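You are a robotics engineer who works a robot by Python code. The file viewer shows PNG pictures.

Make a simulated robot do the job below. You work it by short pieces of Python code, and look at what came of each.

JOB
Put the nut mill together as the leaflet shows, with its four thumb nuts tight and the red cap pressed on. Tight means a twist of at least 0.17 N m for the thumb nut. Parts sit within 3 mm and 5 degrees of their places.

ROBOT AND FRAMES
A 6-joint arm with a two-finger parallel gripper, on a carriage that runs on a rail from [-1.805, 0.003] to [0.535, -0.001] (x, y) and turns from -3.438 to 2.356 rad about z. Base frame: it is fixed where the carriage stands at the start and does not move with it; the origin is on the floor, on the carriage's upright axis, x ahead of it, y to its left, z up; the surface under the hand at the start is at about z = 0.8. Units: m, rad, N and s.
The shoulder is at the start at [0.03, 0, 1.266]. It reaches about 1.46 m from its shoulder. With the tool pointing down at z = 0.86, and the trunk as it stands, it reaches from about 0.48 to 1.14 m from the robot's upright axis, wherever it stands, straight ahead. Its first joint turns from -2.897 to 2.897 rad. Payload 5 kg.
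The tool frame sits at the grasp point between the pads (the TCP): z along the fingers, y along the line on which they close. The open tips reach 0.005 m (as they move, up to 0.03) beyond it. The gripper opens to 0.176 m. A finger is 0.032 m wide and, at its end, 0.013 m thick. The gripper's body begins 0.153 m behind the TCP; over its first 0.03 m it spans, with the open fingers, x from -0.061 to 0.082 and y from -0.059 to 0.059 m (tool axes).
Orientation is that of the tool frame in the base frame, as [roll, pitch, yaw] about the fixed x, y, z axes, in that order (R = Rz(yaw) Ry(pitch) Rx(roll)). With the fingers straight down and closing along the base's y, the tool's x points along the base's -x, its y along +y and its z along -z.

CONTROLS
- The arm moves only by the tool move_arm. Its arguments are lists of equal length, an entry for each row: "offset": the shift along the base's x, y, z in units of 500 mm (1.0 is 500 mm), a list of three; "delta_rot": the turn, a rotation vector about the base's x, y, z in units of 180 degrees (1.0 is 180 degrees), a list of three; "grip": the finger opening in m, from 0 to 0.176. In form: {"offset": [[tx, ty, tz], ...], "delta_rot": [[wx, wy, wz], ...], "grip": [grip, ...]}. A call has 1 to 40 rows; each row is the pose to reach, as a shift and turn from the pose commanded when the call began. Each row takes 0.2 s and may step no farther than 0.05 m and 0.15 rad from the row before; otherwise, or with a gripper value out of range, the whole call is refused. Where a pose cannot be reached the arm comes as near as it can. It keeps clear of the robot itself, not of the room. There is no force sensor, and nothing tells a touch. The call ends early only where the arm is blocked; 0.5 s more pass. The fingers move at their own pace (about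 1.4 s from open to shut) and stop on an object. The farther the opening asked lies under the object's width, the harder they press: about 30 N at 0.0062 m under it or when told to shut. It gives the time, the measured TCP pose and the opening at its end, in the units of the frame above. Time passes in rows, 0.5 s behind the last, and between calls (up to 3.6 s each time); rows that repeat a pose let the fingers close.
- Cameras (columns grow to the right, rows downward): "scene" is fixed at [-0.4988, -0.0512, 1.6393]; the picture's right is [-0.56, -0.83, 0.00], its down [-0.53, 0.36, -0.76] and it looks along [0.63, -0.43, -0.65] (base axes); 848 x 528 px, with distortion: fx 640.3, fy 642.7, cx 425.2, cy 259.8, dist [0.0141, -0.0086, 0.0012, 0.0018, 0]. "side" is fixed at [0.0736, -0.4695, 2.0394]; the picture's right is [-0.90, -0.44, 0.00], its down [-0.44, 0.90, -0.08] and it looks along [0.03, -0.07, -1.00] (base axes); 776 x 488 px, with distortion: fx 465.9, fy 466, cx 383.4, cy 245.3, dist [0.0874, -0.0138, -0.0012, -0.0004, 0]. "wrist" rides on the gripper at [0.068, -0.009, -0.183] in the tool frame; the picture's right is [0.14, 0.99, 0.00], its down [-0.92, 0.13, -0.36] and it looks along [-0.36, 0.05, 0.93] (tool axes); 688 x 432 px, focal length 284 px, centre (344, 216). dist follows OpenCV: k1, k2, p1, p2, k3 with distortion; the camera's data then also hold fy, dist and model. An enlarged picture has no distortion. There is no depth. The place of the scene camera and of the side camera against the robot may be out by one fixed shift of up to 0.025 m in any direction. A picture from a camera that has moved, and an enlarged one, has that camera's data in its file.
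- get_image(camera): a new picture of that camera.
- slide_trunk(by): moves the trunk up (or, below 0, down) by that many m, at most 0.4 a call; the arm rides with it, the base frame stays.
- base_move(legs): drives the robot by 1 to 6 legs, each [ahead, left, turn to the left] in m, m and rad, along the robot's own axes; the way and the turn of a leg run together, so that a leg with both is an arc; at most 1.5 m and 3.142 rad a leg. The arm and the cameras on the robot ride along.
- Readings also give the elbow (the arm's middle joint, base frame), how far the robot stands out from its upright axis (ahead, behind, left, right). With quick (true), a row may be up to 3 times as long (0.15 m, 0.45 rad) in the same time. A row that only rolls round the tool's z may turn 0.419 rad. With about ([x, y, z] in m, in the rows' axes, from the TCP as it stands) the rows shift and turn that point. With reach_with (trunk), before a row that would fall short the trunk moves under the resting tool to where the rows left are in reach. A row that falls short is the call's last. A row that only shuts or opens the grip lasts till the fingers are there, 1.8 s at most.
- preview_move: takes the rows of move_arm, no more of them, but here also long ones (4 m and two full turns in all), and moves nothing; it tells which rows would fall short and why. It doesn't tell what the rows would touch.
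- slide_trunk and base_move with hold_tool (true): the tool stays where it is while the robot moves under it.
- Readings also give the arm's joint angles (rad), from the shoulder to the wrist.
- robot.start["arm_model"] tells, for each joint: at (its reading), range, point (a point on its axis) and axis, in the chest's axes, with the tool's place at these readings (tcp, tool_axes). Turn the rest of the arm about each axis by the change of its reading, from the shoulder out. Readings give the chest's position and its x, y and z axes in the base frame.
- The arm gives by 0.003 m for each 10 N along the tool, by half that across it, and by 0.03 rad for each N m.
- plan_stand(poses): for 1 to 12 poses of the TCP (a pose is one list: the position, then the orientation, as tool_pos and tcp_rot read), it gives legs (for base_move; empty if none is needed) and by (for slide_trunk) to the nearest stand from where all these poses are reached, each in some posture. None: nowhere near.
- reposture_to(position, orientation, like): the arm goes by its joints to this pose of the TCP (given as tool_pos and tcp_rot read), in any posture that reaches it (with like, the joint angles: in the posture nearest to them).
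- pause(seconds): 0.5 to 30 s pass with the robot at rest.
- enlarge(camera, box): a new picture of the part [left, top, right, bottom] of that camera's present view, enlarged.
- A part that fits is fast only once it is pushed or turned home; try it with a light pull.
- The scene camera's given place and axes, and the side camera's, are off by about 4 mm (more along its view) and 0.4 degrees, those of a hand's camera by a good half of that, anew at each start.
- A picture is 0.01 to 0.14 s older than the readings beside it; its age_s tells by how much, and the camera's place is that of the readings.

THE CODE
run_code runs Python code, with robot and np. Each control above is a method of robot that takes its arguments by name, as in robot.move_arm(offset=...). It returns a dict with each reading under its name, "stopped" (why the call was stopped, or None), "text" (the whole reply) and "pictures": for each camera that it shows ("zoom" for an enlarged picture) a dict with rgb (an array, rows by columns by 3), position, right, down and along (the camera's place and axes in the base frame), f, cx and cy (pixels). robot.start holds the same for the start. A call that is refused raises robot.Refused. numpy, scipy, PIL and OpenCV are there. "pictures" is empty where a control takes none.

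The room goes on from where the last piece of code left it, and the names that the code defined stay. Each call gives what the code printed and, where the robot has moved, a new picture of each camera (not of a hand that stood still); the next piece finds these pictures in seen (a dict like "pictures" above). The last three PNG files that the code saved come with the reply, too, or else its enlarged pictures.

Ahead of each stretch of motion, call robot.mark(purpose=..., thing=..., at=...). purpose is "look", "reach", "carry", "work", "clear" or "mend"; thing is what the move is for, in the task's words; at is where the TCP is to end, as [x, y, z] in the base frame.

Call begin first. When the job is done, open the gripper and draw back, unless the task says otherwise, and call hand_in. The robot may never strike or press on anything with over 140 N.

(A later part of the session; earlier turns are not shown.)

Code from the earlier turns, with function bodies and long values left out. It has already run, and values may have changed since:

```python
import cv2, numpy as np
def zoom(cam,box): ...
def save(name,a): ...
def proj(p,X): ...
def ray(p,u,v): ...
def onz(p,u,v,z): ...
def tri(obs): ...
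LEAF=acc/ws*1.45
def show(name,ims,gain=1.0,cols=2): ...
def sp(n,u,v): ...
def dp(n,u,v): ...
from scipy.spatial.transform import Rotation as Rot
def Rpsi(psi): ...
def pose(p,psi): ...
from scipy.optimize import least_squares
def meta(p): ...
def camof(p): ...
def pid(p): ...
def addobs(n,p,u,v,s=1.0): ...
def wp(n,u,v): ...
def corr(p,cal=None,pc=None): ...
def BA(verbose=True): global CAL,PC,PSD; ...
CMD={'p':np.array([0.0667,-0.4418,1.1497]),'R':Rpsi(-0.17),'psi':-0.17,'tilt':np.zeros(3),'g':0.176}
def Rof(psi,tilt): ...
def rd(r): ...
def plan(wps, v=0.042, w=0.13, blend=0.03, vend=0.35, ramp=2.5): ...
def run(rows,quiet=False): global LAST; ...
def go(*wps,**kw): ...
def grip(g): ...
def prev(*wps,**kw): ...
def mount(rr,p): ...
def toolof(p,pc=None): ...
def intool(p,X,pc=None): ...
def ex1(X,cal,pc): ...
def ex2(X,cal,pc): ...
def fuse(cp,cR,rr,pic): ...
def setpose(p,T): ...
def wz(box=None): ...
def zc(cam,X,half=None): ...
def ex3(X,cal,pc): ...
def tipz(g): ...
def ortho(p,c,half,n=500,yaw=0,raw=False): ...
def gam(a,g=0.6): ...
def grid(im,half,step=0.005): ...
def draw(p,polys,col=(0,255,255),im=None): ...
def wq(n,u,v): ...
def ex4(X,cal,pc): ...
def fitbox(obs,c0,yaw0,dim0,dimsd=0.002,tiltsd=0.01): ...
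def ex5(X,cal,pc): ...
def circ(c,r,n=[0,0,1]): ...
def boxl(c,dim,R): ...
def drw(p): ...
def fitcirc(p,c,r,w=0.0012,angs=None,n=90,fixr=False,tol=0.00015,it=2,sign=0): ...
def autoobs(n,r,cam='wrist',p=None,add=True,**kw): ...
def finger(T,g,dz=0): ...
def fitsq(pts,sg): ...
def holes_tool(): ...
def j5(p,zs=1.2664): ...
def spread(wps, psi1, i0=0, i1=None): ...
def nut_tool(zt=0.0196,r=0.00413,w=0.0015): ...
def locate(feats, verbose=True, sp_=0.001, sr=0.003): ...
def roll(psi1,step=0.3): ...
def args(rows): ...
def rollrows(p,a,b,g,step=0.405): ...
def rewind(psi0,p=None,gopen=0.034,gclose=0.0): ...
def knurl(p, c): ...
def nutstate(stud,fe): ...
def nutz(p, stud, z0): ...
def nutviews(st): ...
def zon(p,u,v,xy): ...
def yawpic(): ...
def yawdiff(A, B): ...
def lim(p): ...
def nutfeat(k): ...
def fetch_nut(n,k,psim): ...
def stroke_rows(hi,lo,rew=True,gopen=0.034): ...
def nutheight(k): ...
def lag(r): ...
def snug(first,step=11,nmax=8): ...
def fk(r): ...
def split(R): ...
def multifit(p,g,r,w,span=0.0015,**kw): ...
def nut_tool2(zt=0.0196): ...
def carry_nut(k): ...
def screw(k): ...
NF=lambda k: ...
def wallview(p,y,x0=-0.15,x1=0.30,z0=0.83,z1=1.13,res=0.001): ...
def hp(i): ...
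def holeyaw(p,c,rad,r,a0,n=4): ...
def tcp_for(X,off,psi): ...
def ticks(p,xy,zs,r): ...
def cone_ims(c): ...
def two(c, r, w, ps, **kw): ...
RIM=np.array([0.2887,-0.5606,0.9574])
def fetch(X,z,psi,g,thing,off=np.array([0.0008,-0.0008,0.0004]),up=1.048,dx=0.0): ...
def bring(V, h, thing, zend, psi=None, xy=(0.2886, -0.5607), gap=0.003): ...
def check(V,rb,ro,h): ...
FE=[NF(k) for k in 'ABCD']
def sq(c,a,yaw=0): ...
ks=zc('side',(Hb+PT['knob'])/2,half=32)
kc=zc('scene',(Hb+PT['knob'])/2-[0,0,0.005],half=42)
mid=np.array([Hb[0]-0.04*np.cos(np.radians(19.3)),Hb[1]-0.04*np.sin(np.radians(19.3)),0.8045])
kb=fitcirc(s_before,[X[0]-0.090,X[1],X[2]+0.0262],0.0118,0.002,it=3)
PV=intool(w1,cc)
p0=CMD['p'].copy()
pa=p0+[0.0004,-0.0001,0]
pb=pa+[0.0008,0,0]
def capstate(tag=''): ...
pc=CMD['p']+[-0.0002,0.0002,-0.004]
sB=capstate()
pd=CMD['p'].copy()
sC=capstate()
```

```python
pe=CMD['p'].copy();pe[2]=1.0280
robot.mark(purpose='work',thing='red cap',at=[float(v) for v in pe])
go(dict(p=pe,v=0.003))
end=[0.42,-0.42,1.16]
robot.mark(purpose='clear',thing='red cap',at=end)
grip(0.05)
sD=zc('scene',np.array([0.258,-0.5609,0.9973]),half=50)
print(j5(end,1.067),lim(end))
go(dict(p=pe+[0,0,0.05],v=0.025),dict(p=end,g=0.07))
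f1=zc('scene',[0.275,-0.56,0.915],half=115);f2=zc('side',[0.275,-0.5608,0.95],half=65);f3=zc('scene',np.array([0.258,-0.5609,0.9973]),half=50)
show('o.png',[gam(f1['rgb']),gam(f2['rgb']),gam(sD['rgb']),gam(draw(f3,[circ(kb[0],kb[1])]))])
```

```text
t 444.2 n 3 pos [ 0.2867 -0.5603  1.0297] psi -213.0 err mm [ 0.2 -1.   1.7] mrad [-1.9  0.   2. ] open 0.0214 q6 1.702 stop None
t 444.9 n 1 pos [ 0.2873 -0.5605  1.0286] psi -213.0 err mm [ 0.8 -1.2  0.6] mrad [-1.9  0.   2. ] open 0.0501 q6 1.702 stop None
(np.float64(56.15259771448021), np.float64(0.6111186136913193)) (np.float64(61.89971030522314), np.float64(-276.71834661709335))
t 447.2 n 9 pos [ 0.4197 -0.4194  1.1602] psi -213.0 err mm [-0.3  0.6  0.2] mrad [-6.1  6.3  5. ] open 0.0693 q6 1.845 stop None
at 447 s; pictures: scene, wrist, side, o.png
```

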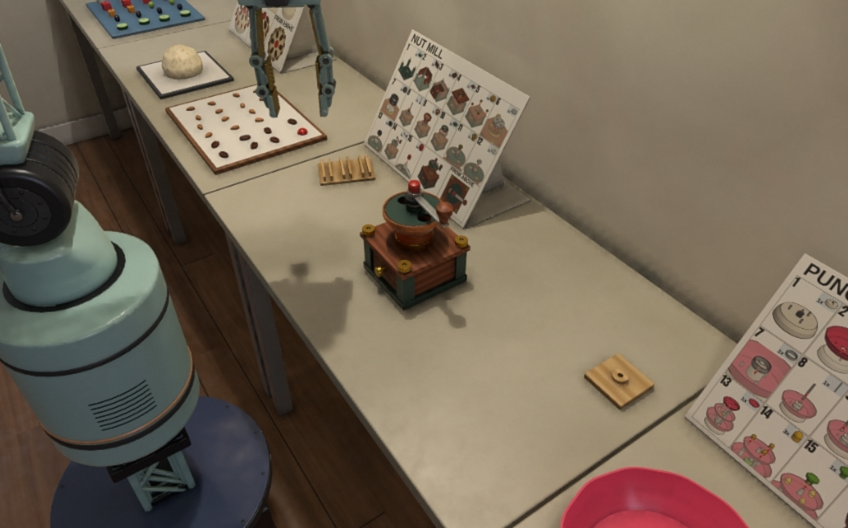

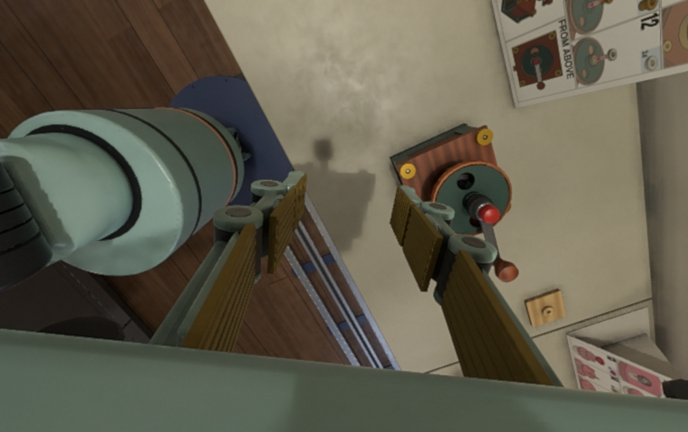

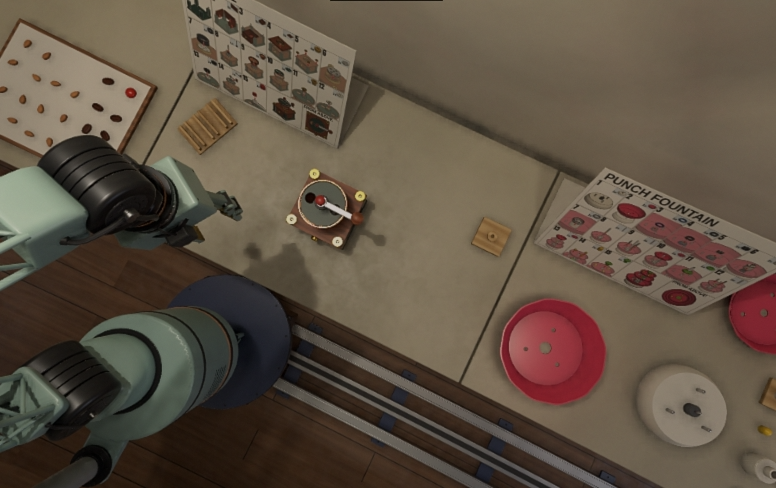

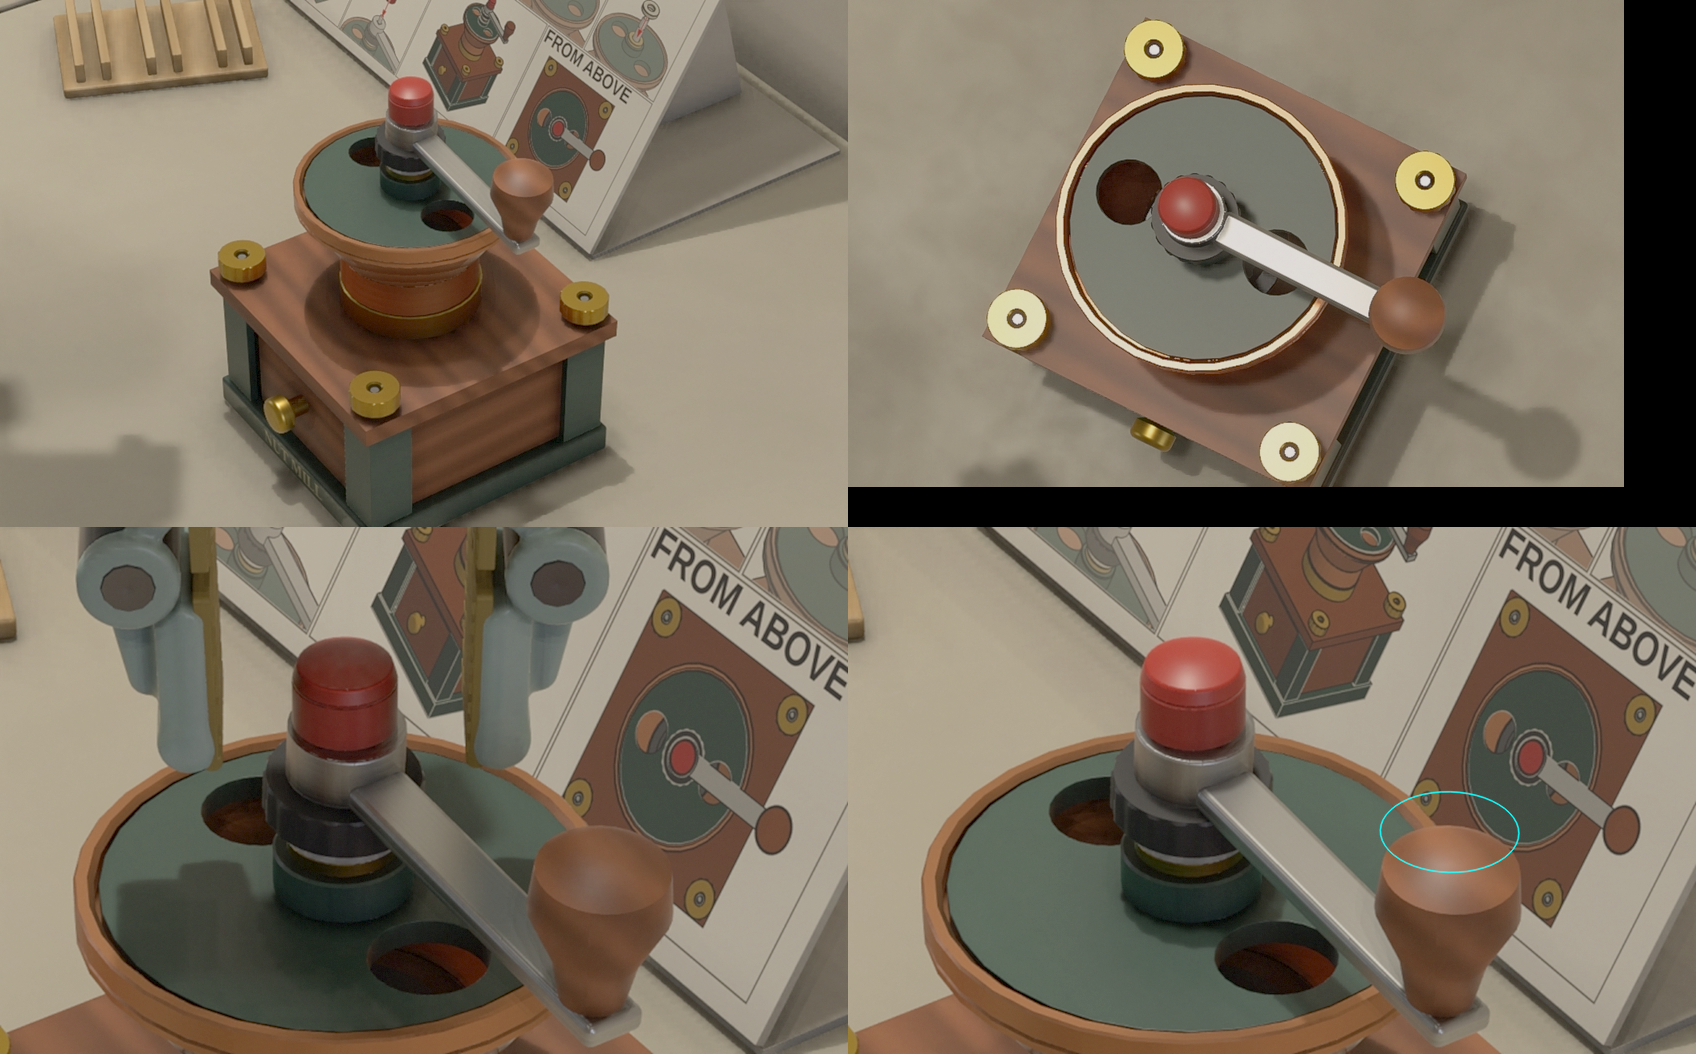

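```python
a0=np.array([0.243,-0.5608,0.987])
g1=zc('scene',a0,half=36);g2=zc('side',a0,half=28);g3=zc('wrist',a0,half=45)
def strip(p,c,yaw=0,L=0.06,W=0.016,res=0.0001):
    xx,yy=np.meshgrid(np.arange(-L,L,res),np.arange(W,-W,-res));R=Rot.from_euler('z',yaw,degrees=True)
    m=proj(corr(p),np.array(c)+R.apply(np.stack([xx,yy,0*xx],-1).reshape(-1,3))).reshape(xx.shape+(2,)).astype(np.float32)
    return cv2.remap(p['rgb'],m[...,0],m[...,1],cv2.INTER_CUBIC)
S_=[strip(p,a0) for p in(g1,g2,g3)]
show('o.png',[gam(x) for x in S_],cols=1)
show('o2.png',[gam(g1['rgb']),gam(g2['rgb']),gam(g3['rgb'])])
```

```text
at 447 s; pictures: o.png, o2.png
```

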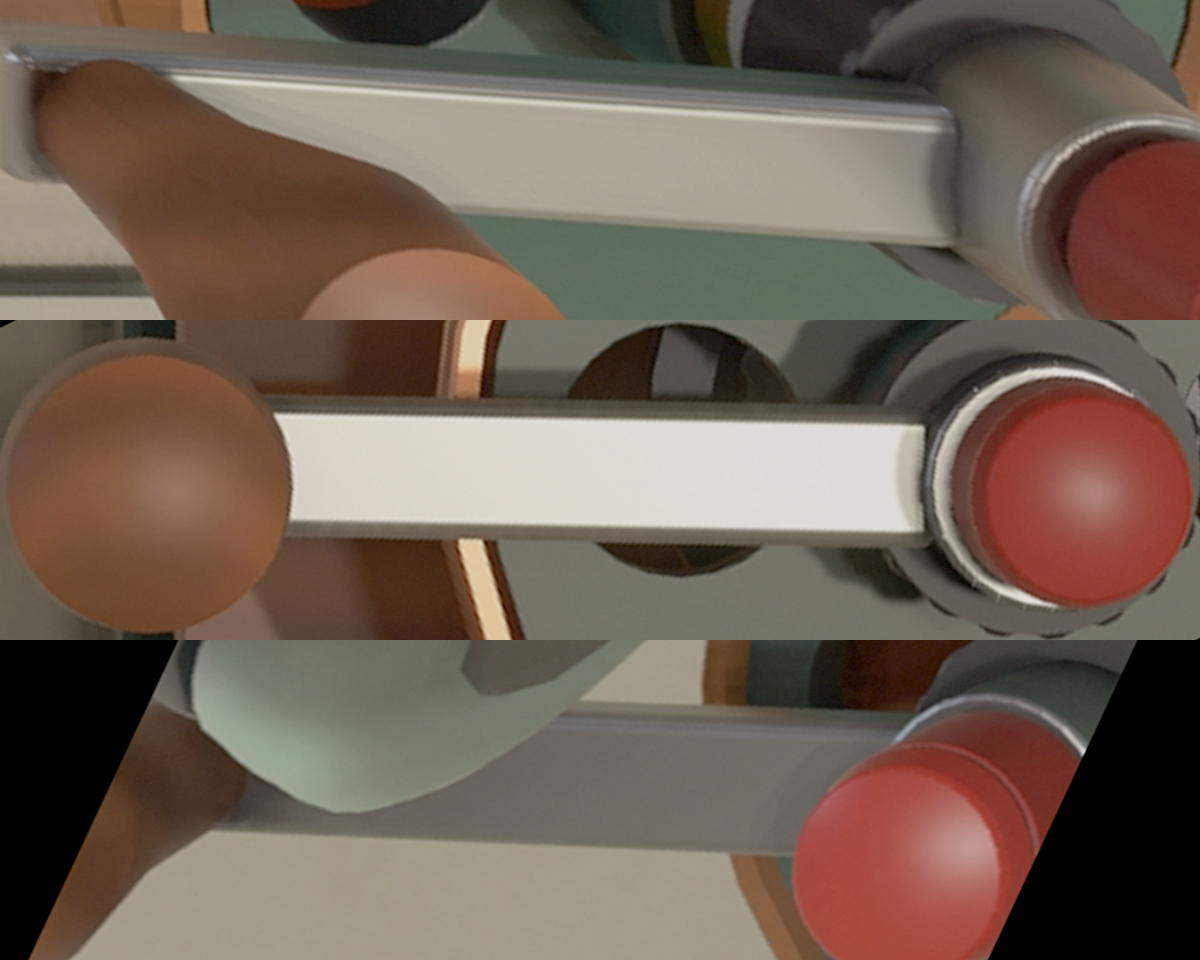

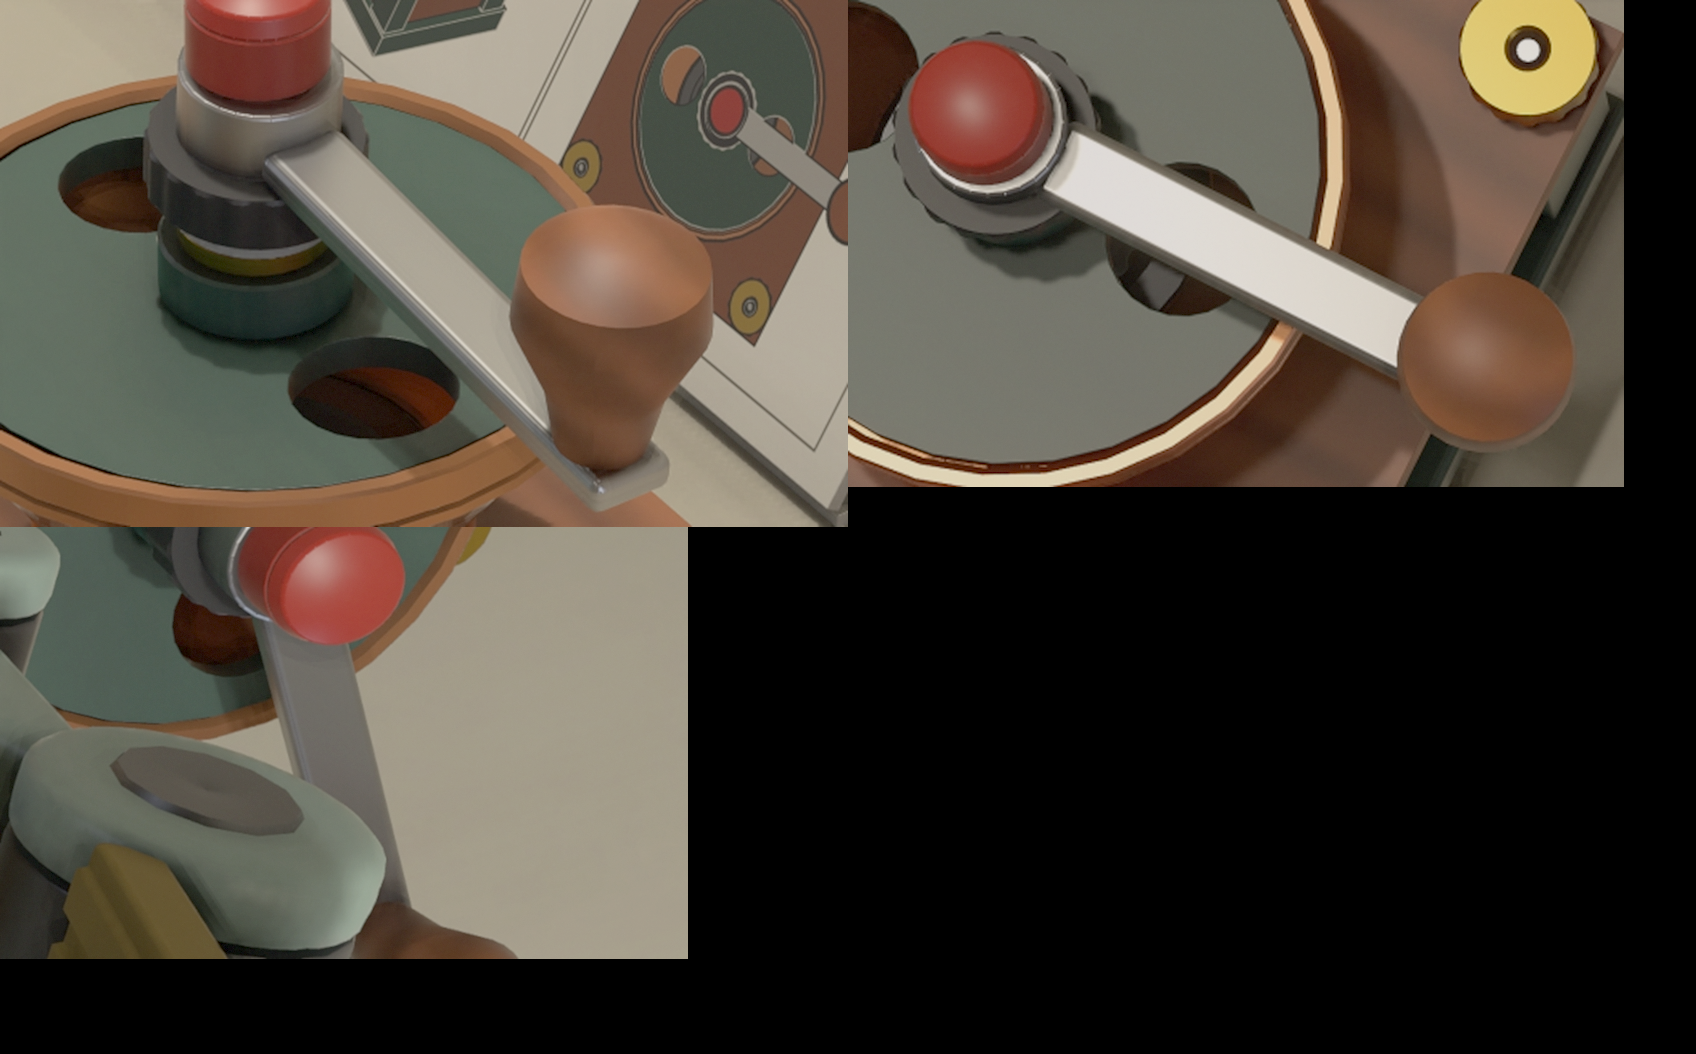

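```python
def edge(p,c,P0,P1,yaw=0,sign=0,hw=7):
    im=gam(strip(p,c,yaw).astype(float)).mean(2);im=cv2.GaussianBlur(im,(0,0),sigmaX=5,sigmaY=1.3);G=np.gradient(im,axis=0);G=np.abs(G) if sign==0 else sign*G
    xs=np.arange(P0[0],P1[0],5);co=np.polyfit([P0[0],P1[0]],[P0[1],P1[1]],1)
    for h in(hw,4):
        ys=[]
        for x in xs:
            y0=int(round(np.polyval(co,x)));g=G[y0-h:y0+h+1,x];j=int(np.clip(g.argmax(),1,len(g)-2));d=g[j-1]-2*g[j]+g[j+1]
            ys.append(y0-h+j+(np.clip(0.5*(g[j-1]-g[j+1])/d,-1,1) if d<0 else 0))
        f=least_squares(lambda k:np.polyval(k,xs)-ys,co,loss='soft_l1',f_scale=0.3);co=f.x
    R=Rot.from_euler('z',yaw,degrees=True);P=[np.array(c)+R.apply([-0.06+x*1e-4,0.016-np.polyval(co,x)*1e-4,0]) for x in(xs[0],xs[-1])]
    o=corr(p)['position'];n=np.cross(P[0]-o,P[1]-o);print('   slope deg',round(np.degrees(np.arctan(co[0])),2),'rms',round(np.std(f.fun),2));return n/np.linalg.norm(n)
def dirn(N):
    d=np.linalg.svd(np.array(N))[2][-1];d*=np.sign(d[0]);return round(np.degrees(np.arcsin(d[2])),2),round(np.degrees(np.arctan2(d[1],d[0])),2)
n1=edge(g1,a0,(480,215),(860,242),sign=-1);n1b=edge(g1,a0,(200,75),(900,120),sign=1)
n2=edge(g2,a0,(300,91),(880,103),sign=1);n3=edge(g2,a0,(300,202),(880,211),sign=-1)
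n4=edge(g3,a0,(240,189),(720,213),sign=1)
print('far',dirn([n1,n2,n3]),'near',dirn([n1b,n2,n3]),'wrist',dirn([n4,n2,n3]))
m1=edge(kc,mid,(260,160+58),(850,160+56),yaw=19.3,sign=0,hw=9);m1b=edge(kc,mid,(200,160-60),(850,160-63),yaw=19.3,sign=1,hw=9)
m2=edge(ks,mid,(240,160-47),(850,160-52),yaw=19.3,sign=1,hw=9);m3=edge(ks,mid,(240,160+58),(850,160+54),yaw=19.3,sign=-1,hw=9)
print('table far',dirn([m1,m2,m3]),'near',dirn([m1b,m2,m3]))
Xc,rc=two([0.2875,-0.5606,1.0125],0.0099,0.0008,(zc('side',[0.2875,-0.5606,1.0125],half=12),zc('scene',[0.2875,-0.5606,1.0125],half=20)))
Xr,rr_=two(RIM,0.0538,0.001,(zc('side',RIM,half=42),zc('scene',RIM,half=45)))
```

```text
slope deg 3.98 rms 0.08
   slope deg 3.78 rms 0.18
   slope deg 0.99 rms 0.08
   slope deg 1.13 rms 0.04
   slope deg 2.46 rms 0.09
far (np.float64(4.6), np.float64(-0.65)) near (np.float64(4.38), np.float64(-0.67)) wrist (np.float64(5.03), np.float64(-0.61))
   slope deg -0.5 rms 0.11
   slope deg -0.53 rms 0.27
   slope deg -0.59 rms 0.17
   slope deg -0.55 rms 0.16
table far (np.float64(0.09), np.float64(19.89)) near (np.float64(0.05), np.float64(19.88))
[ 0.2867 -0.5605  1.0128] [0.09 0.09] [(np.float64(10.1), np.float64(0.72)), (np.float64(9.71), np.float64(0.84))]
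[ 0.2885 -0.5602  0.9574] [0.06 0.06] [(np.float64(53.67), np.float64(0.96)), (np.float64(53.78), np.float64(0.67))]
at 447 s; pictures: 1423_zoom.png, 1424_zoom.png, 1425_zoom.png
```

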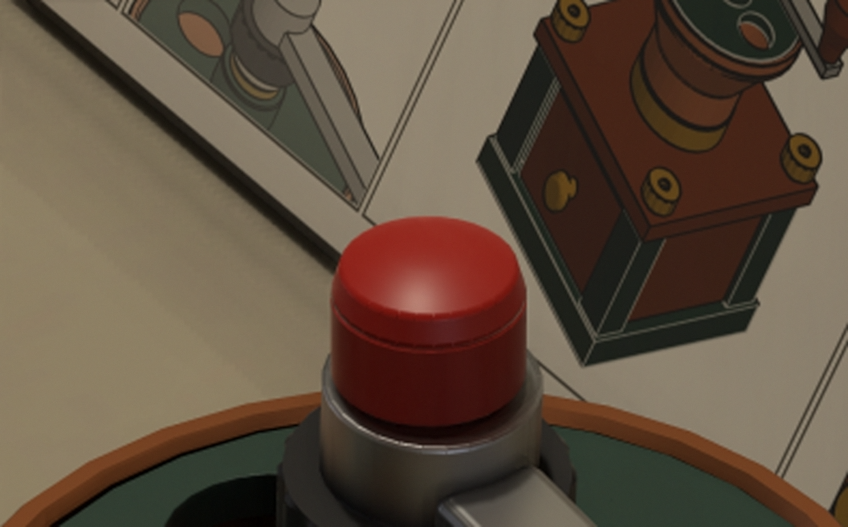

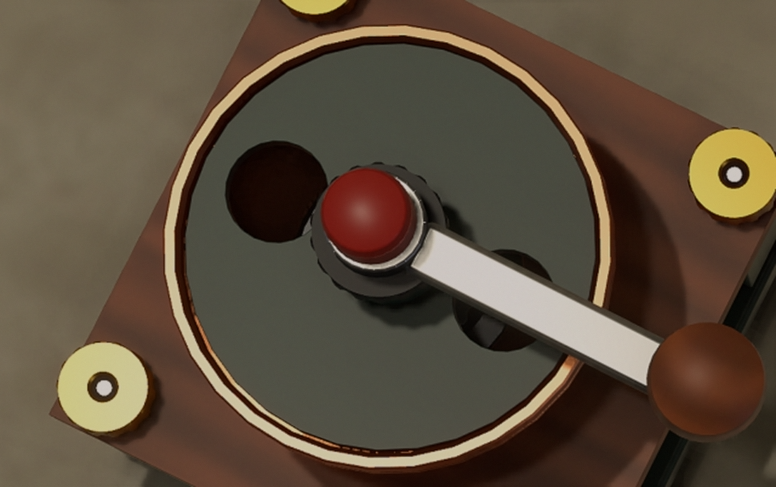

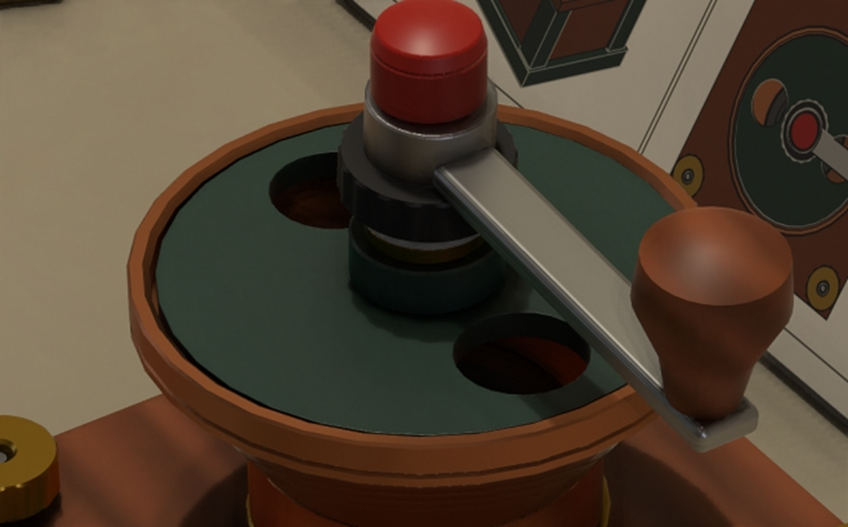

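```python
q1=zoom('scene',[418,156,446,173.4]);w0=wz();q2=zoom('wrist',[500,0,590,56]);q3=zoom('side',[270,88,310,113])
y0=LEAF.shape[0]-570
crop=cv2.resize(LEAF[1160:1360,1340:1660],None,fx=2.6,fy=2.6,interpolation=cv2.INTER_CUBIC)
show('o.png',[gam(q1['rgb']),gam(crop),gam(q2['rgb']),gam(q3['rgb'])])
```

```text
at 447 s; pictures: o.png
```

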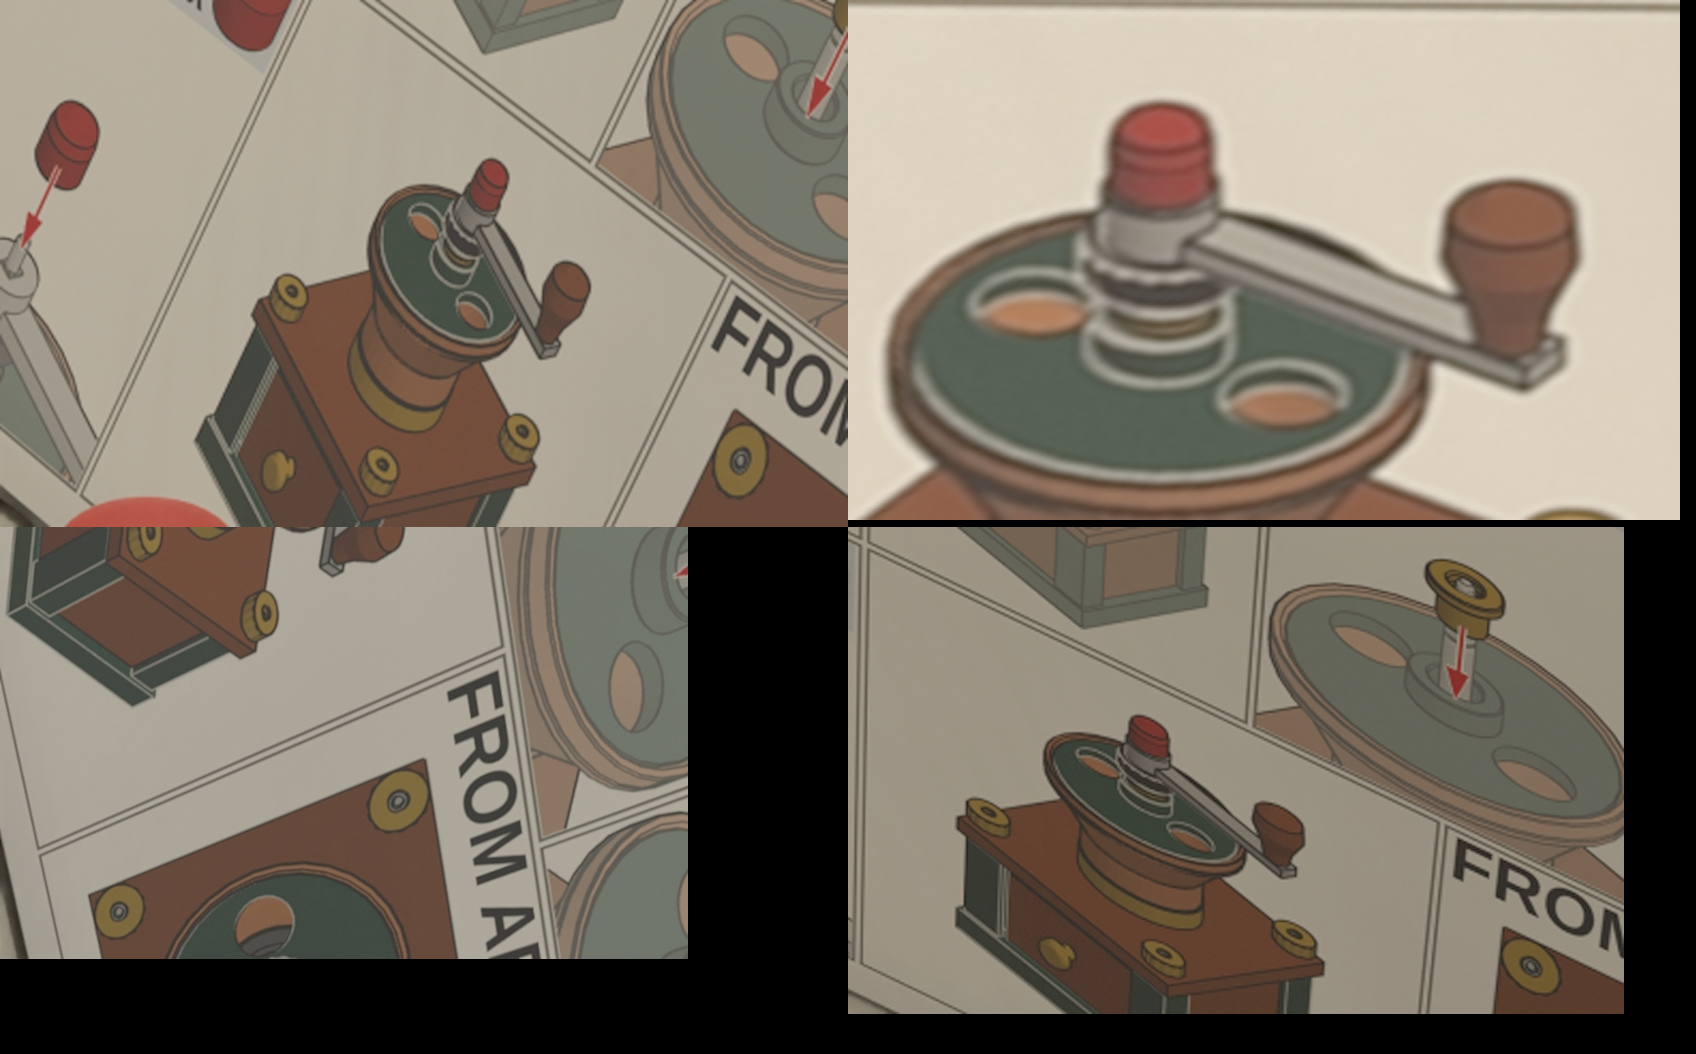

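```python
a=robot.get_image(camera='scene')['pictures']['scene'];b=robot.get_image(camera='side')['pictures']['side']
st0=robot.start['pictures']
show('o.png',[st0['scene']['rgb'],a['rgb'],st0['side']['rgb'],b['rgb']],gain=1.2)
d1=zc('scene',[0.288,-0.49,0.85],half=55);d2=zc('side',[0.288,-0.50,0.86],half=42)
for k in 'BCD':
    X_,r_,w_=NF(k);two(X_,r_,0.001,(zc('side',X_,half=13),zc('scene',X_,half=20)))
show('o2.png',[gam(d1['rgb']),gam(d2['rgb'])])
```

```text
[ 0.2253 -0.623   0.8992] [0.03 0.03] [(np.float64(11.93), np.float64(1.0)), (np.float64(11.89), np.float64(0.92))]
[ 0.2256 -0.4981  0.8994] [0.05 0.05] [(np.float64(11.94), np.float64(1.0)), (np.float64(11.9), np.float64(0.98))]
[ 0.3506 -0.4984  0.8994] [0.04 0.04] [(np.float64(11.93), np.float64(1.0)), (np.float64(11.88), np.float64(0.9))]
at 447 s; pictures: o.png, o2.png
```

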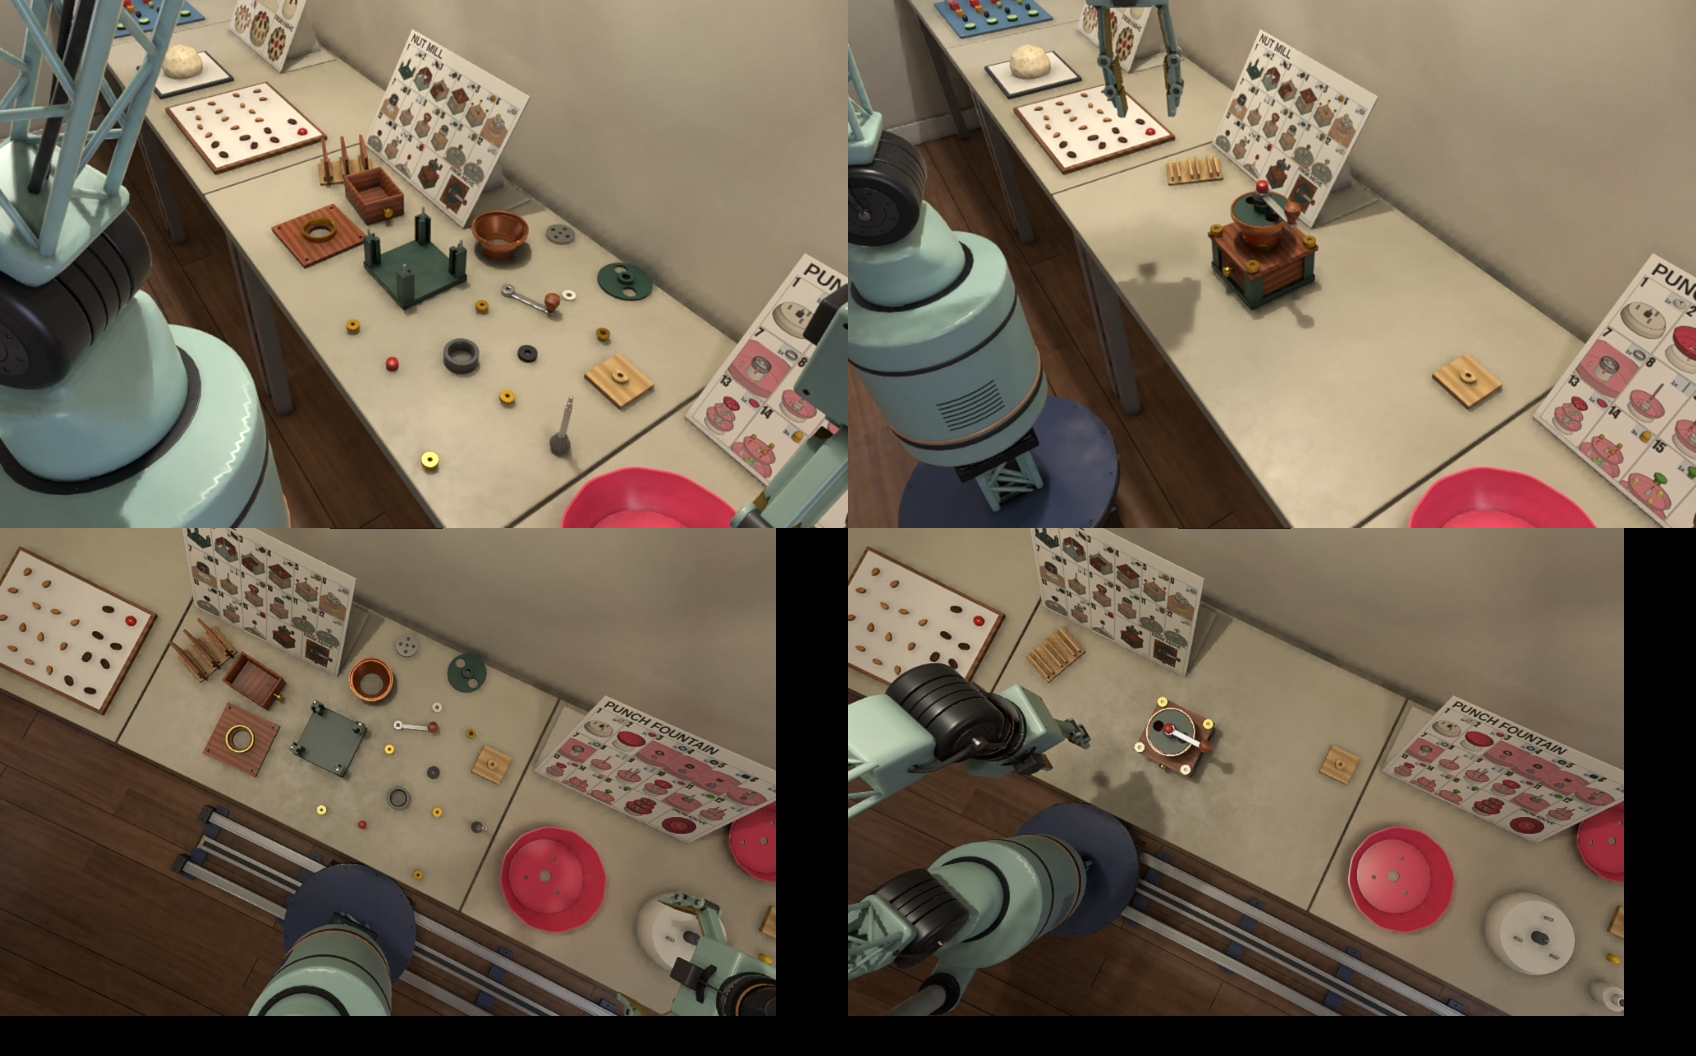

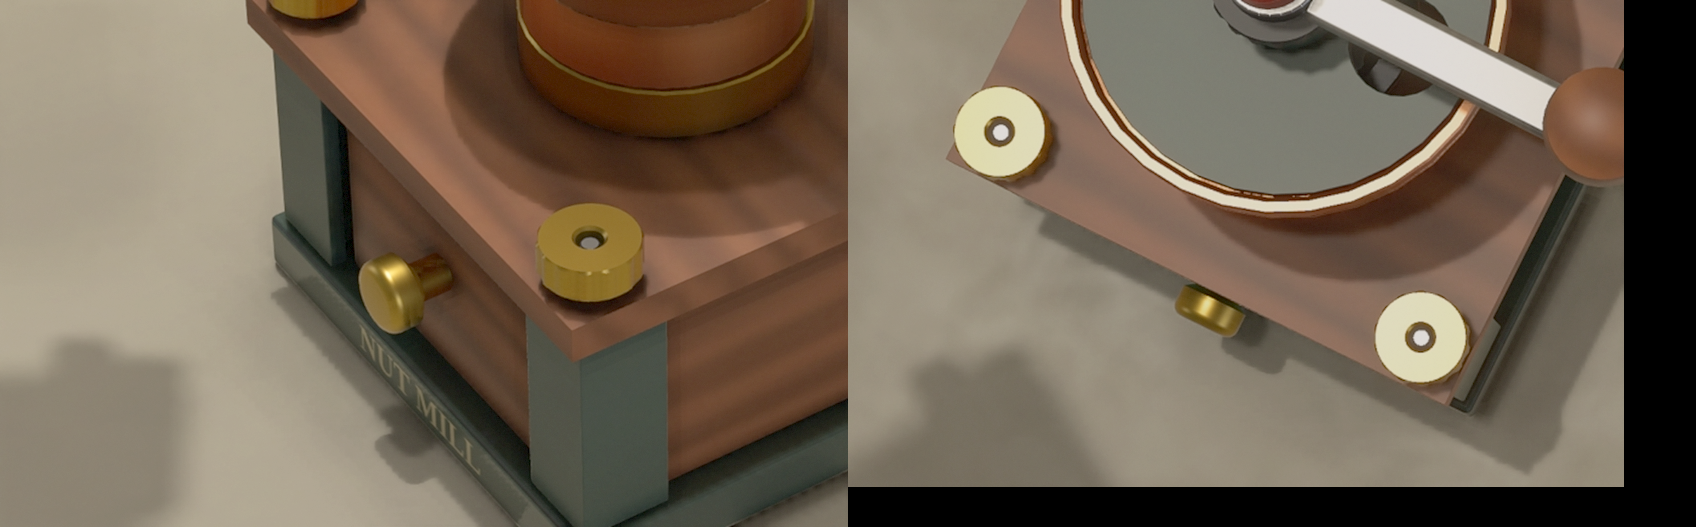

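Request:
hand_in()

```text
Handed in.
```

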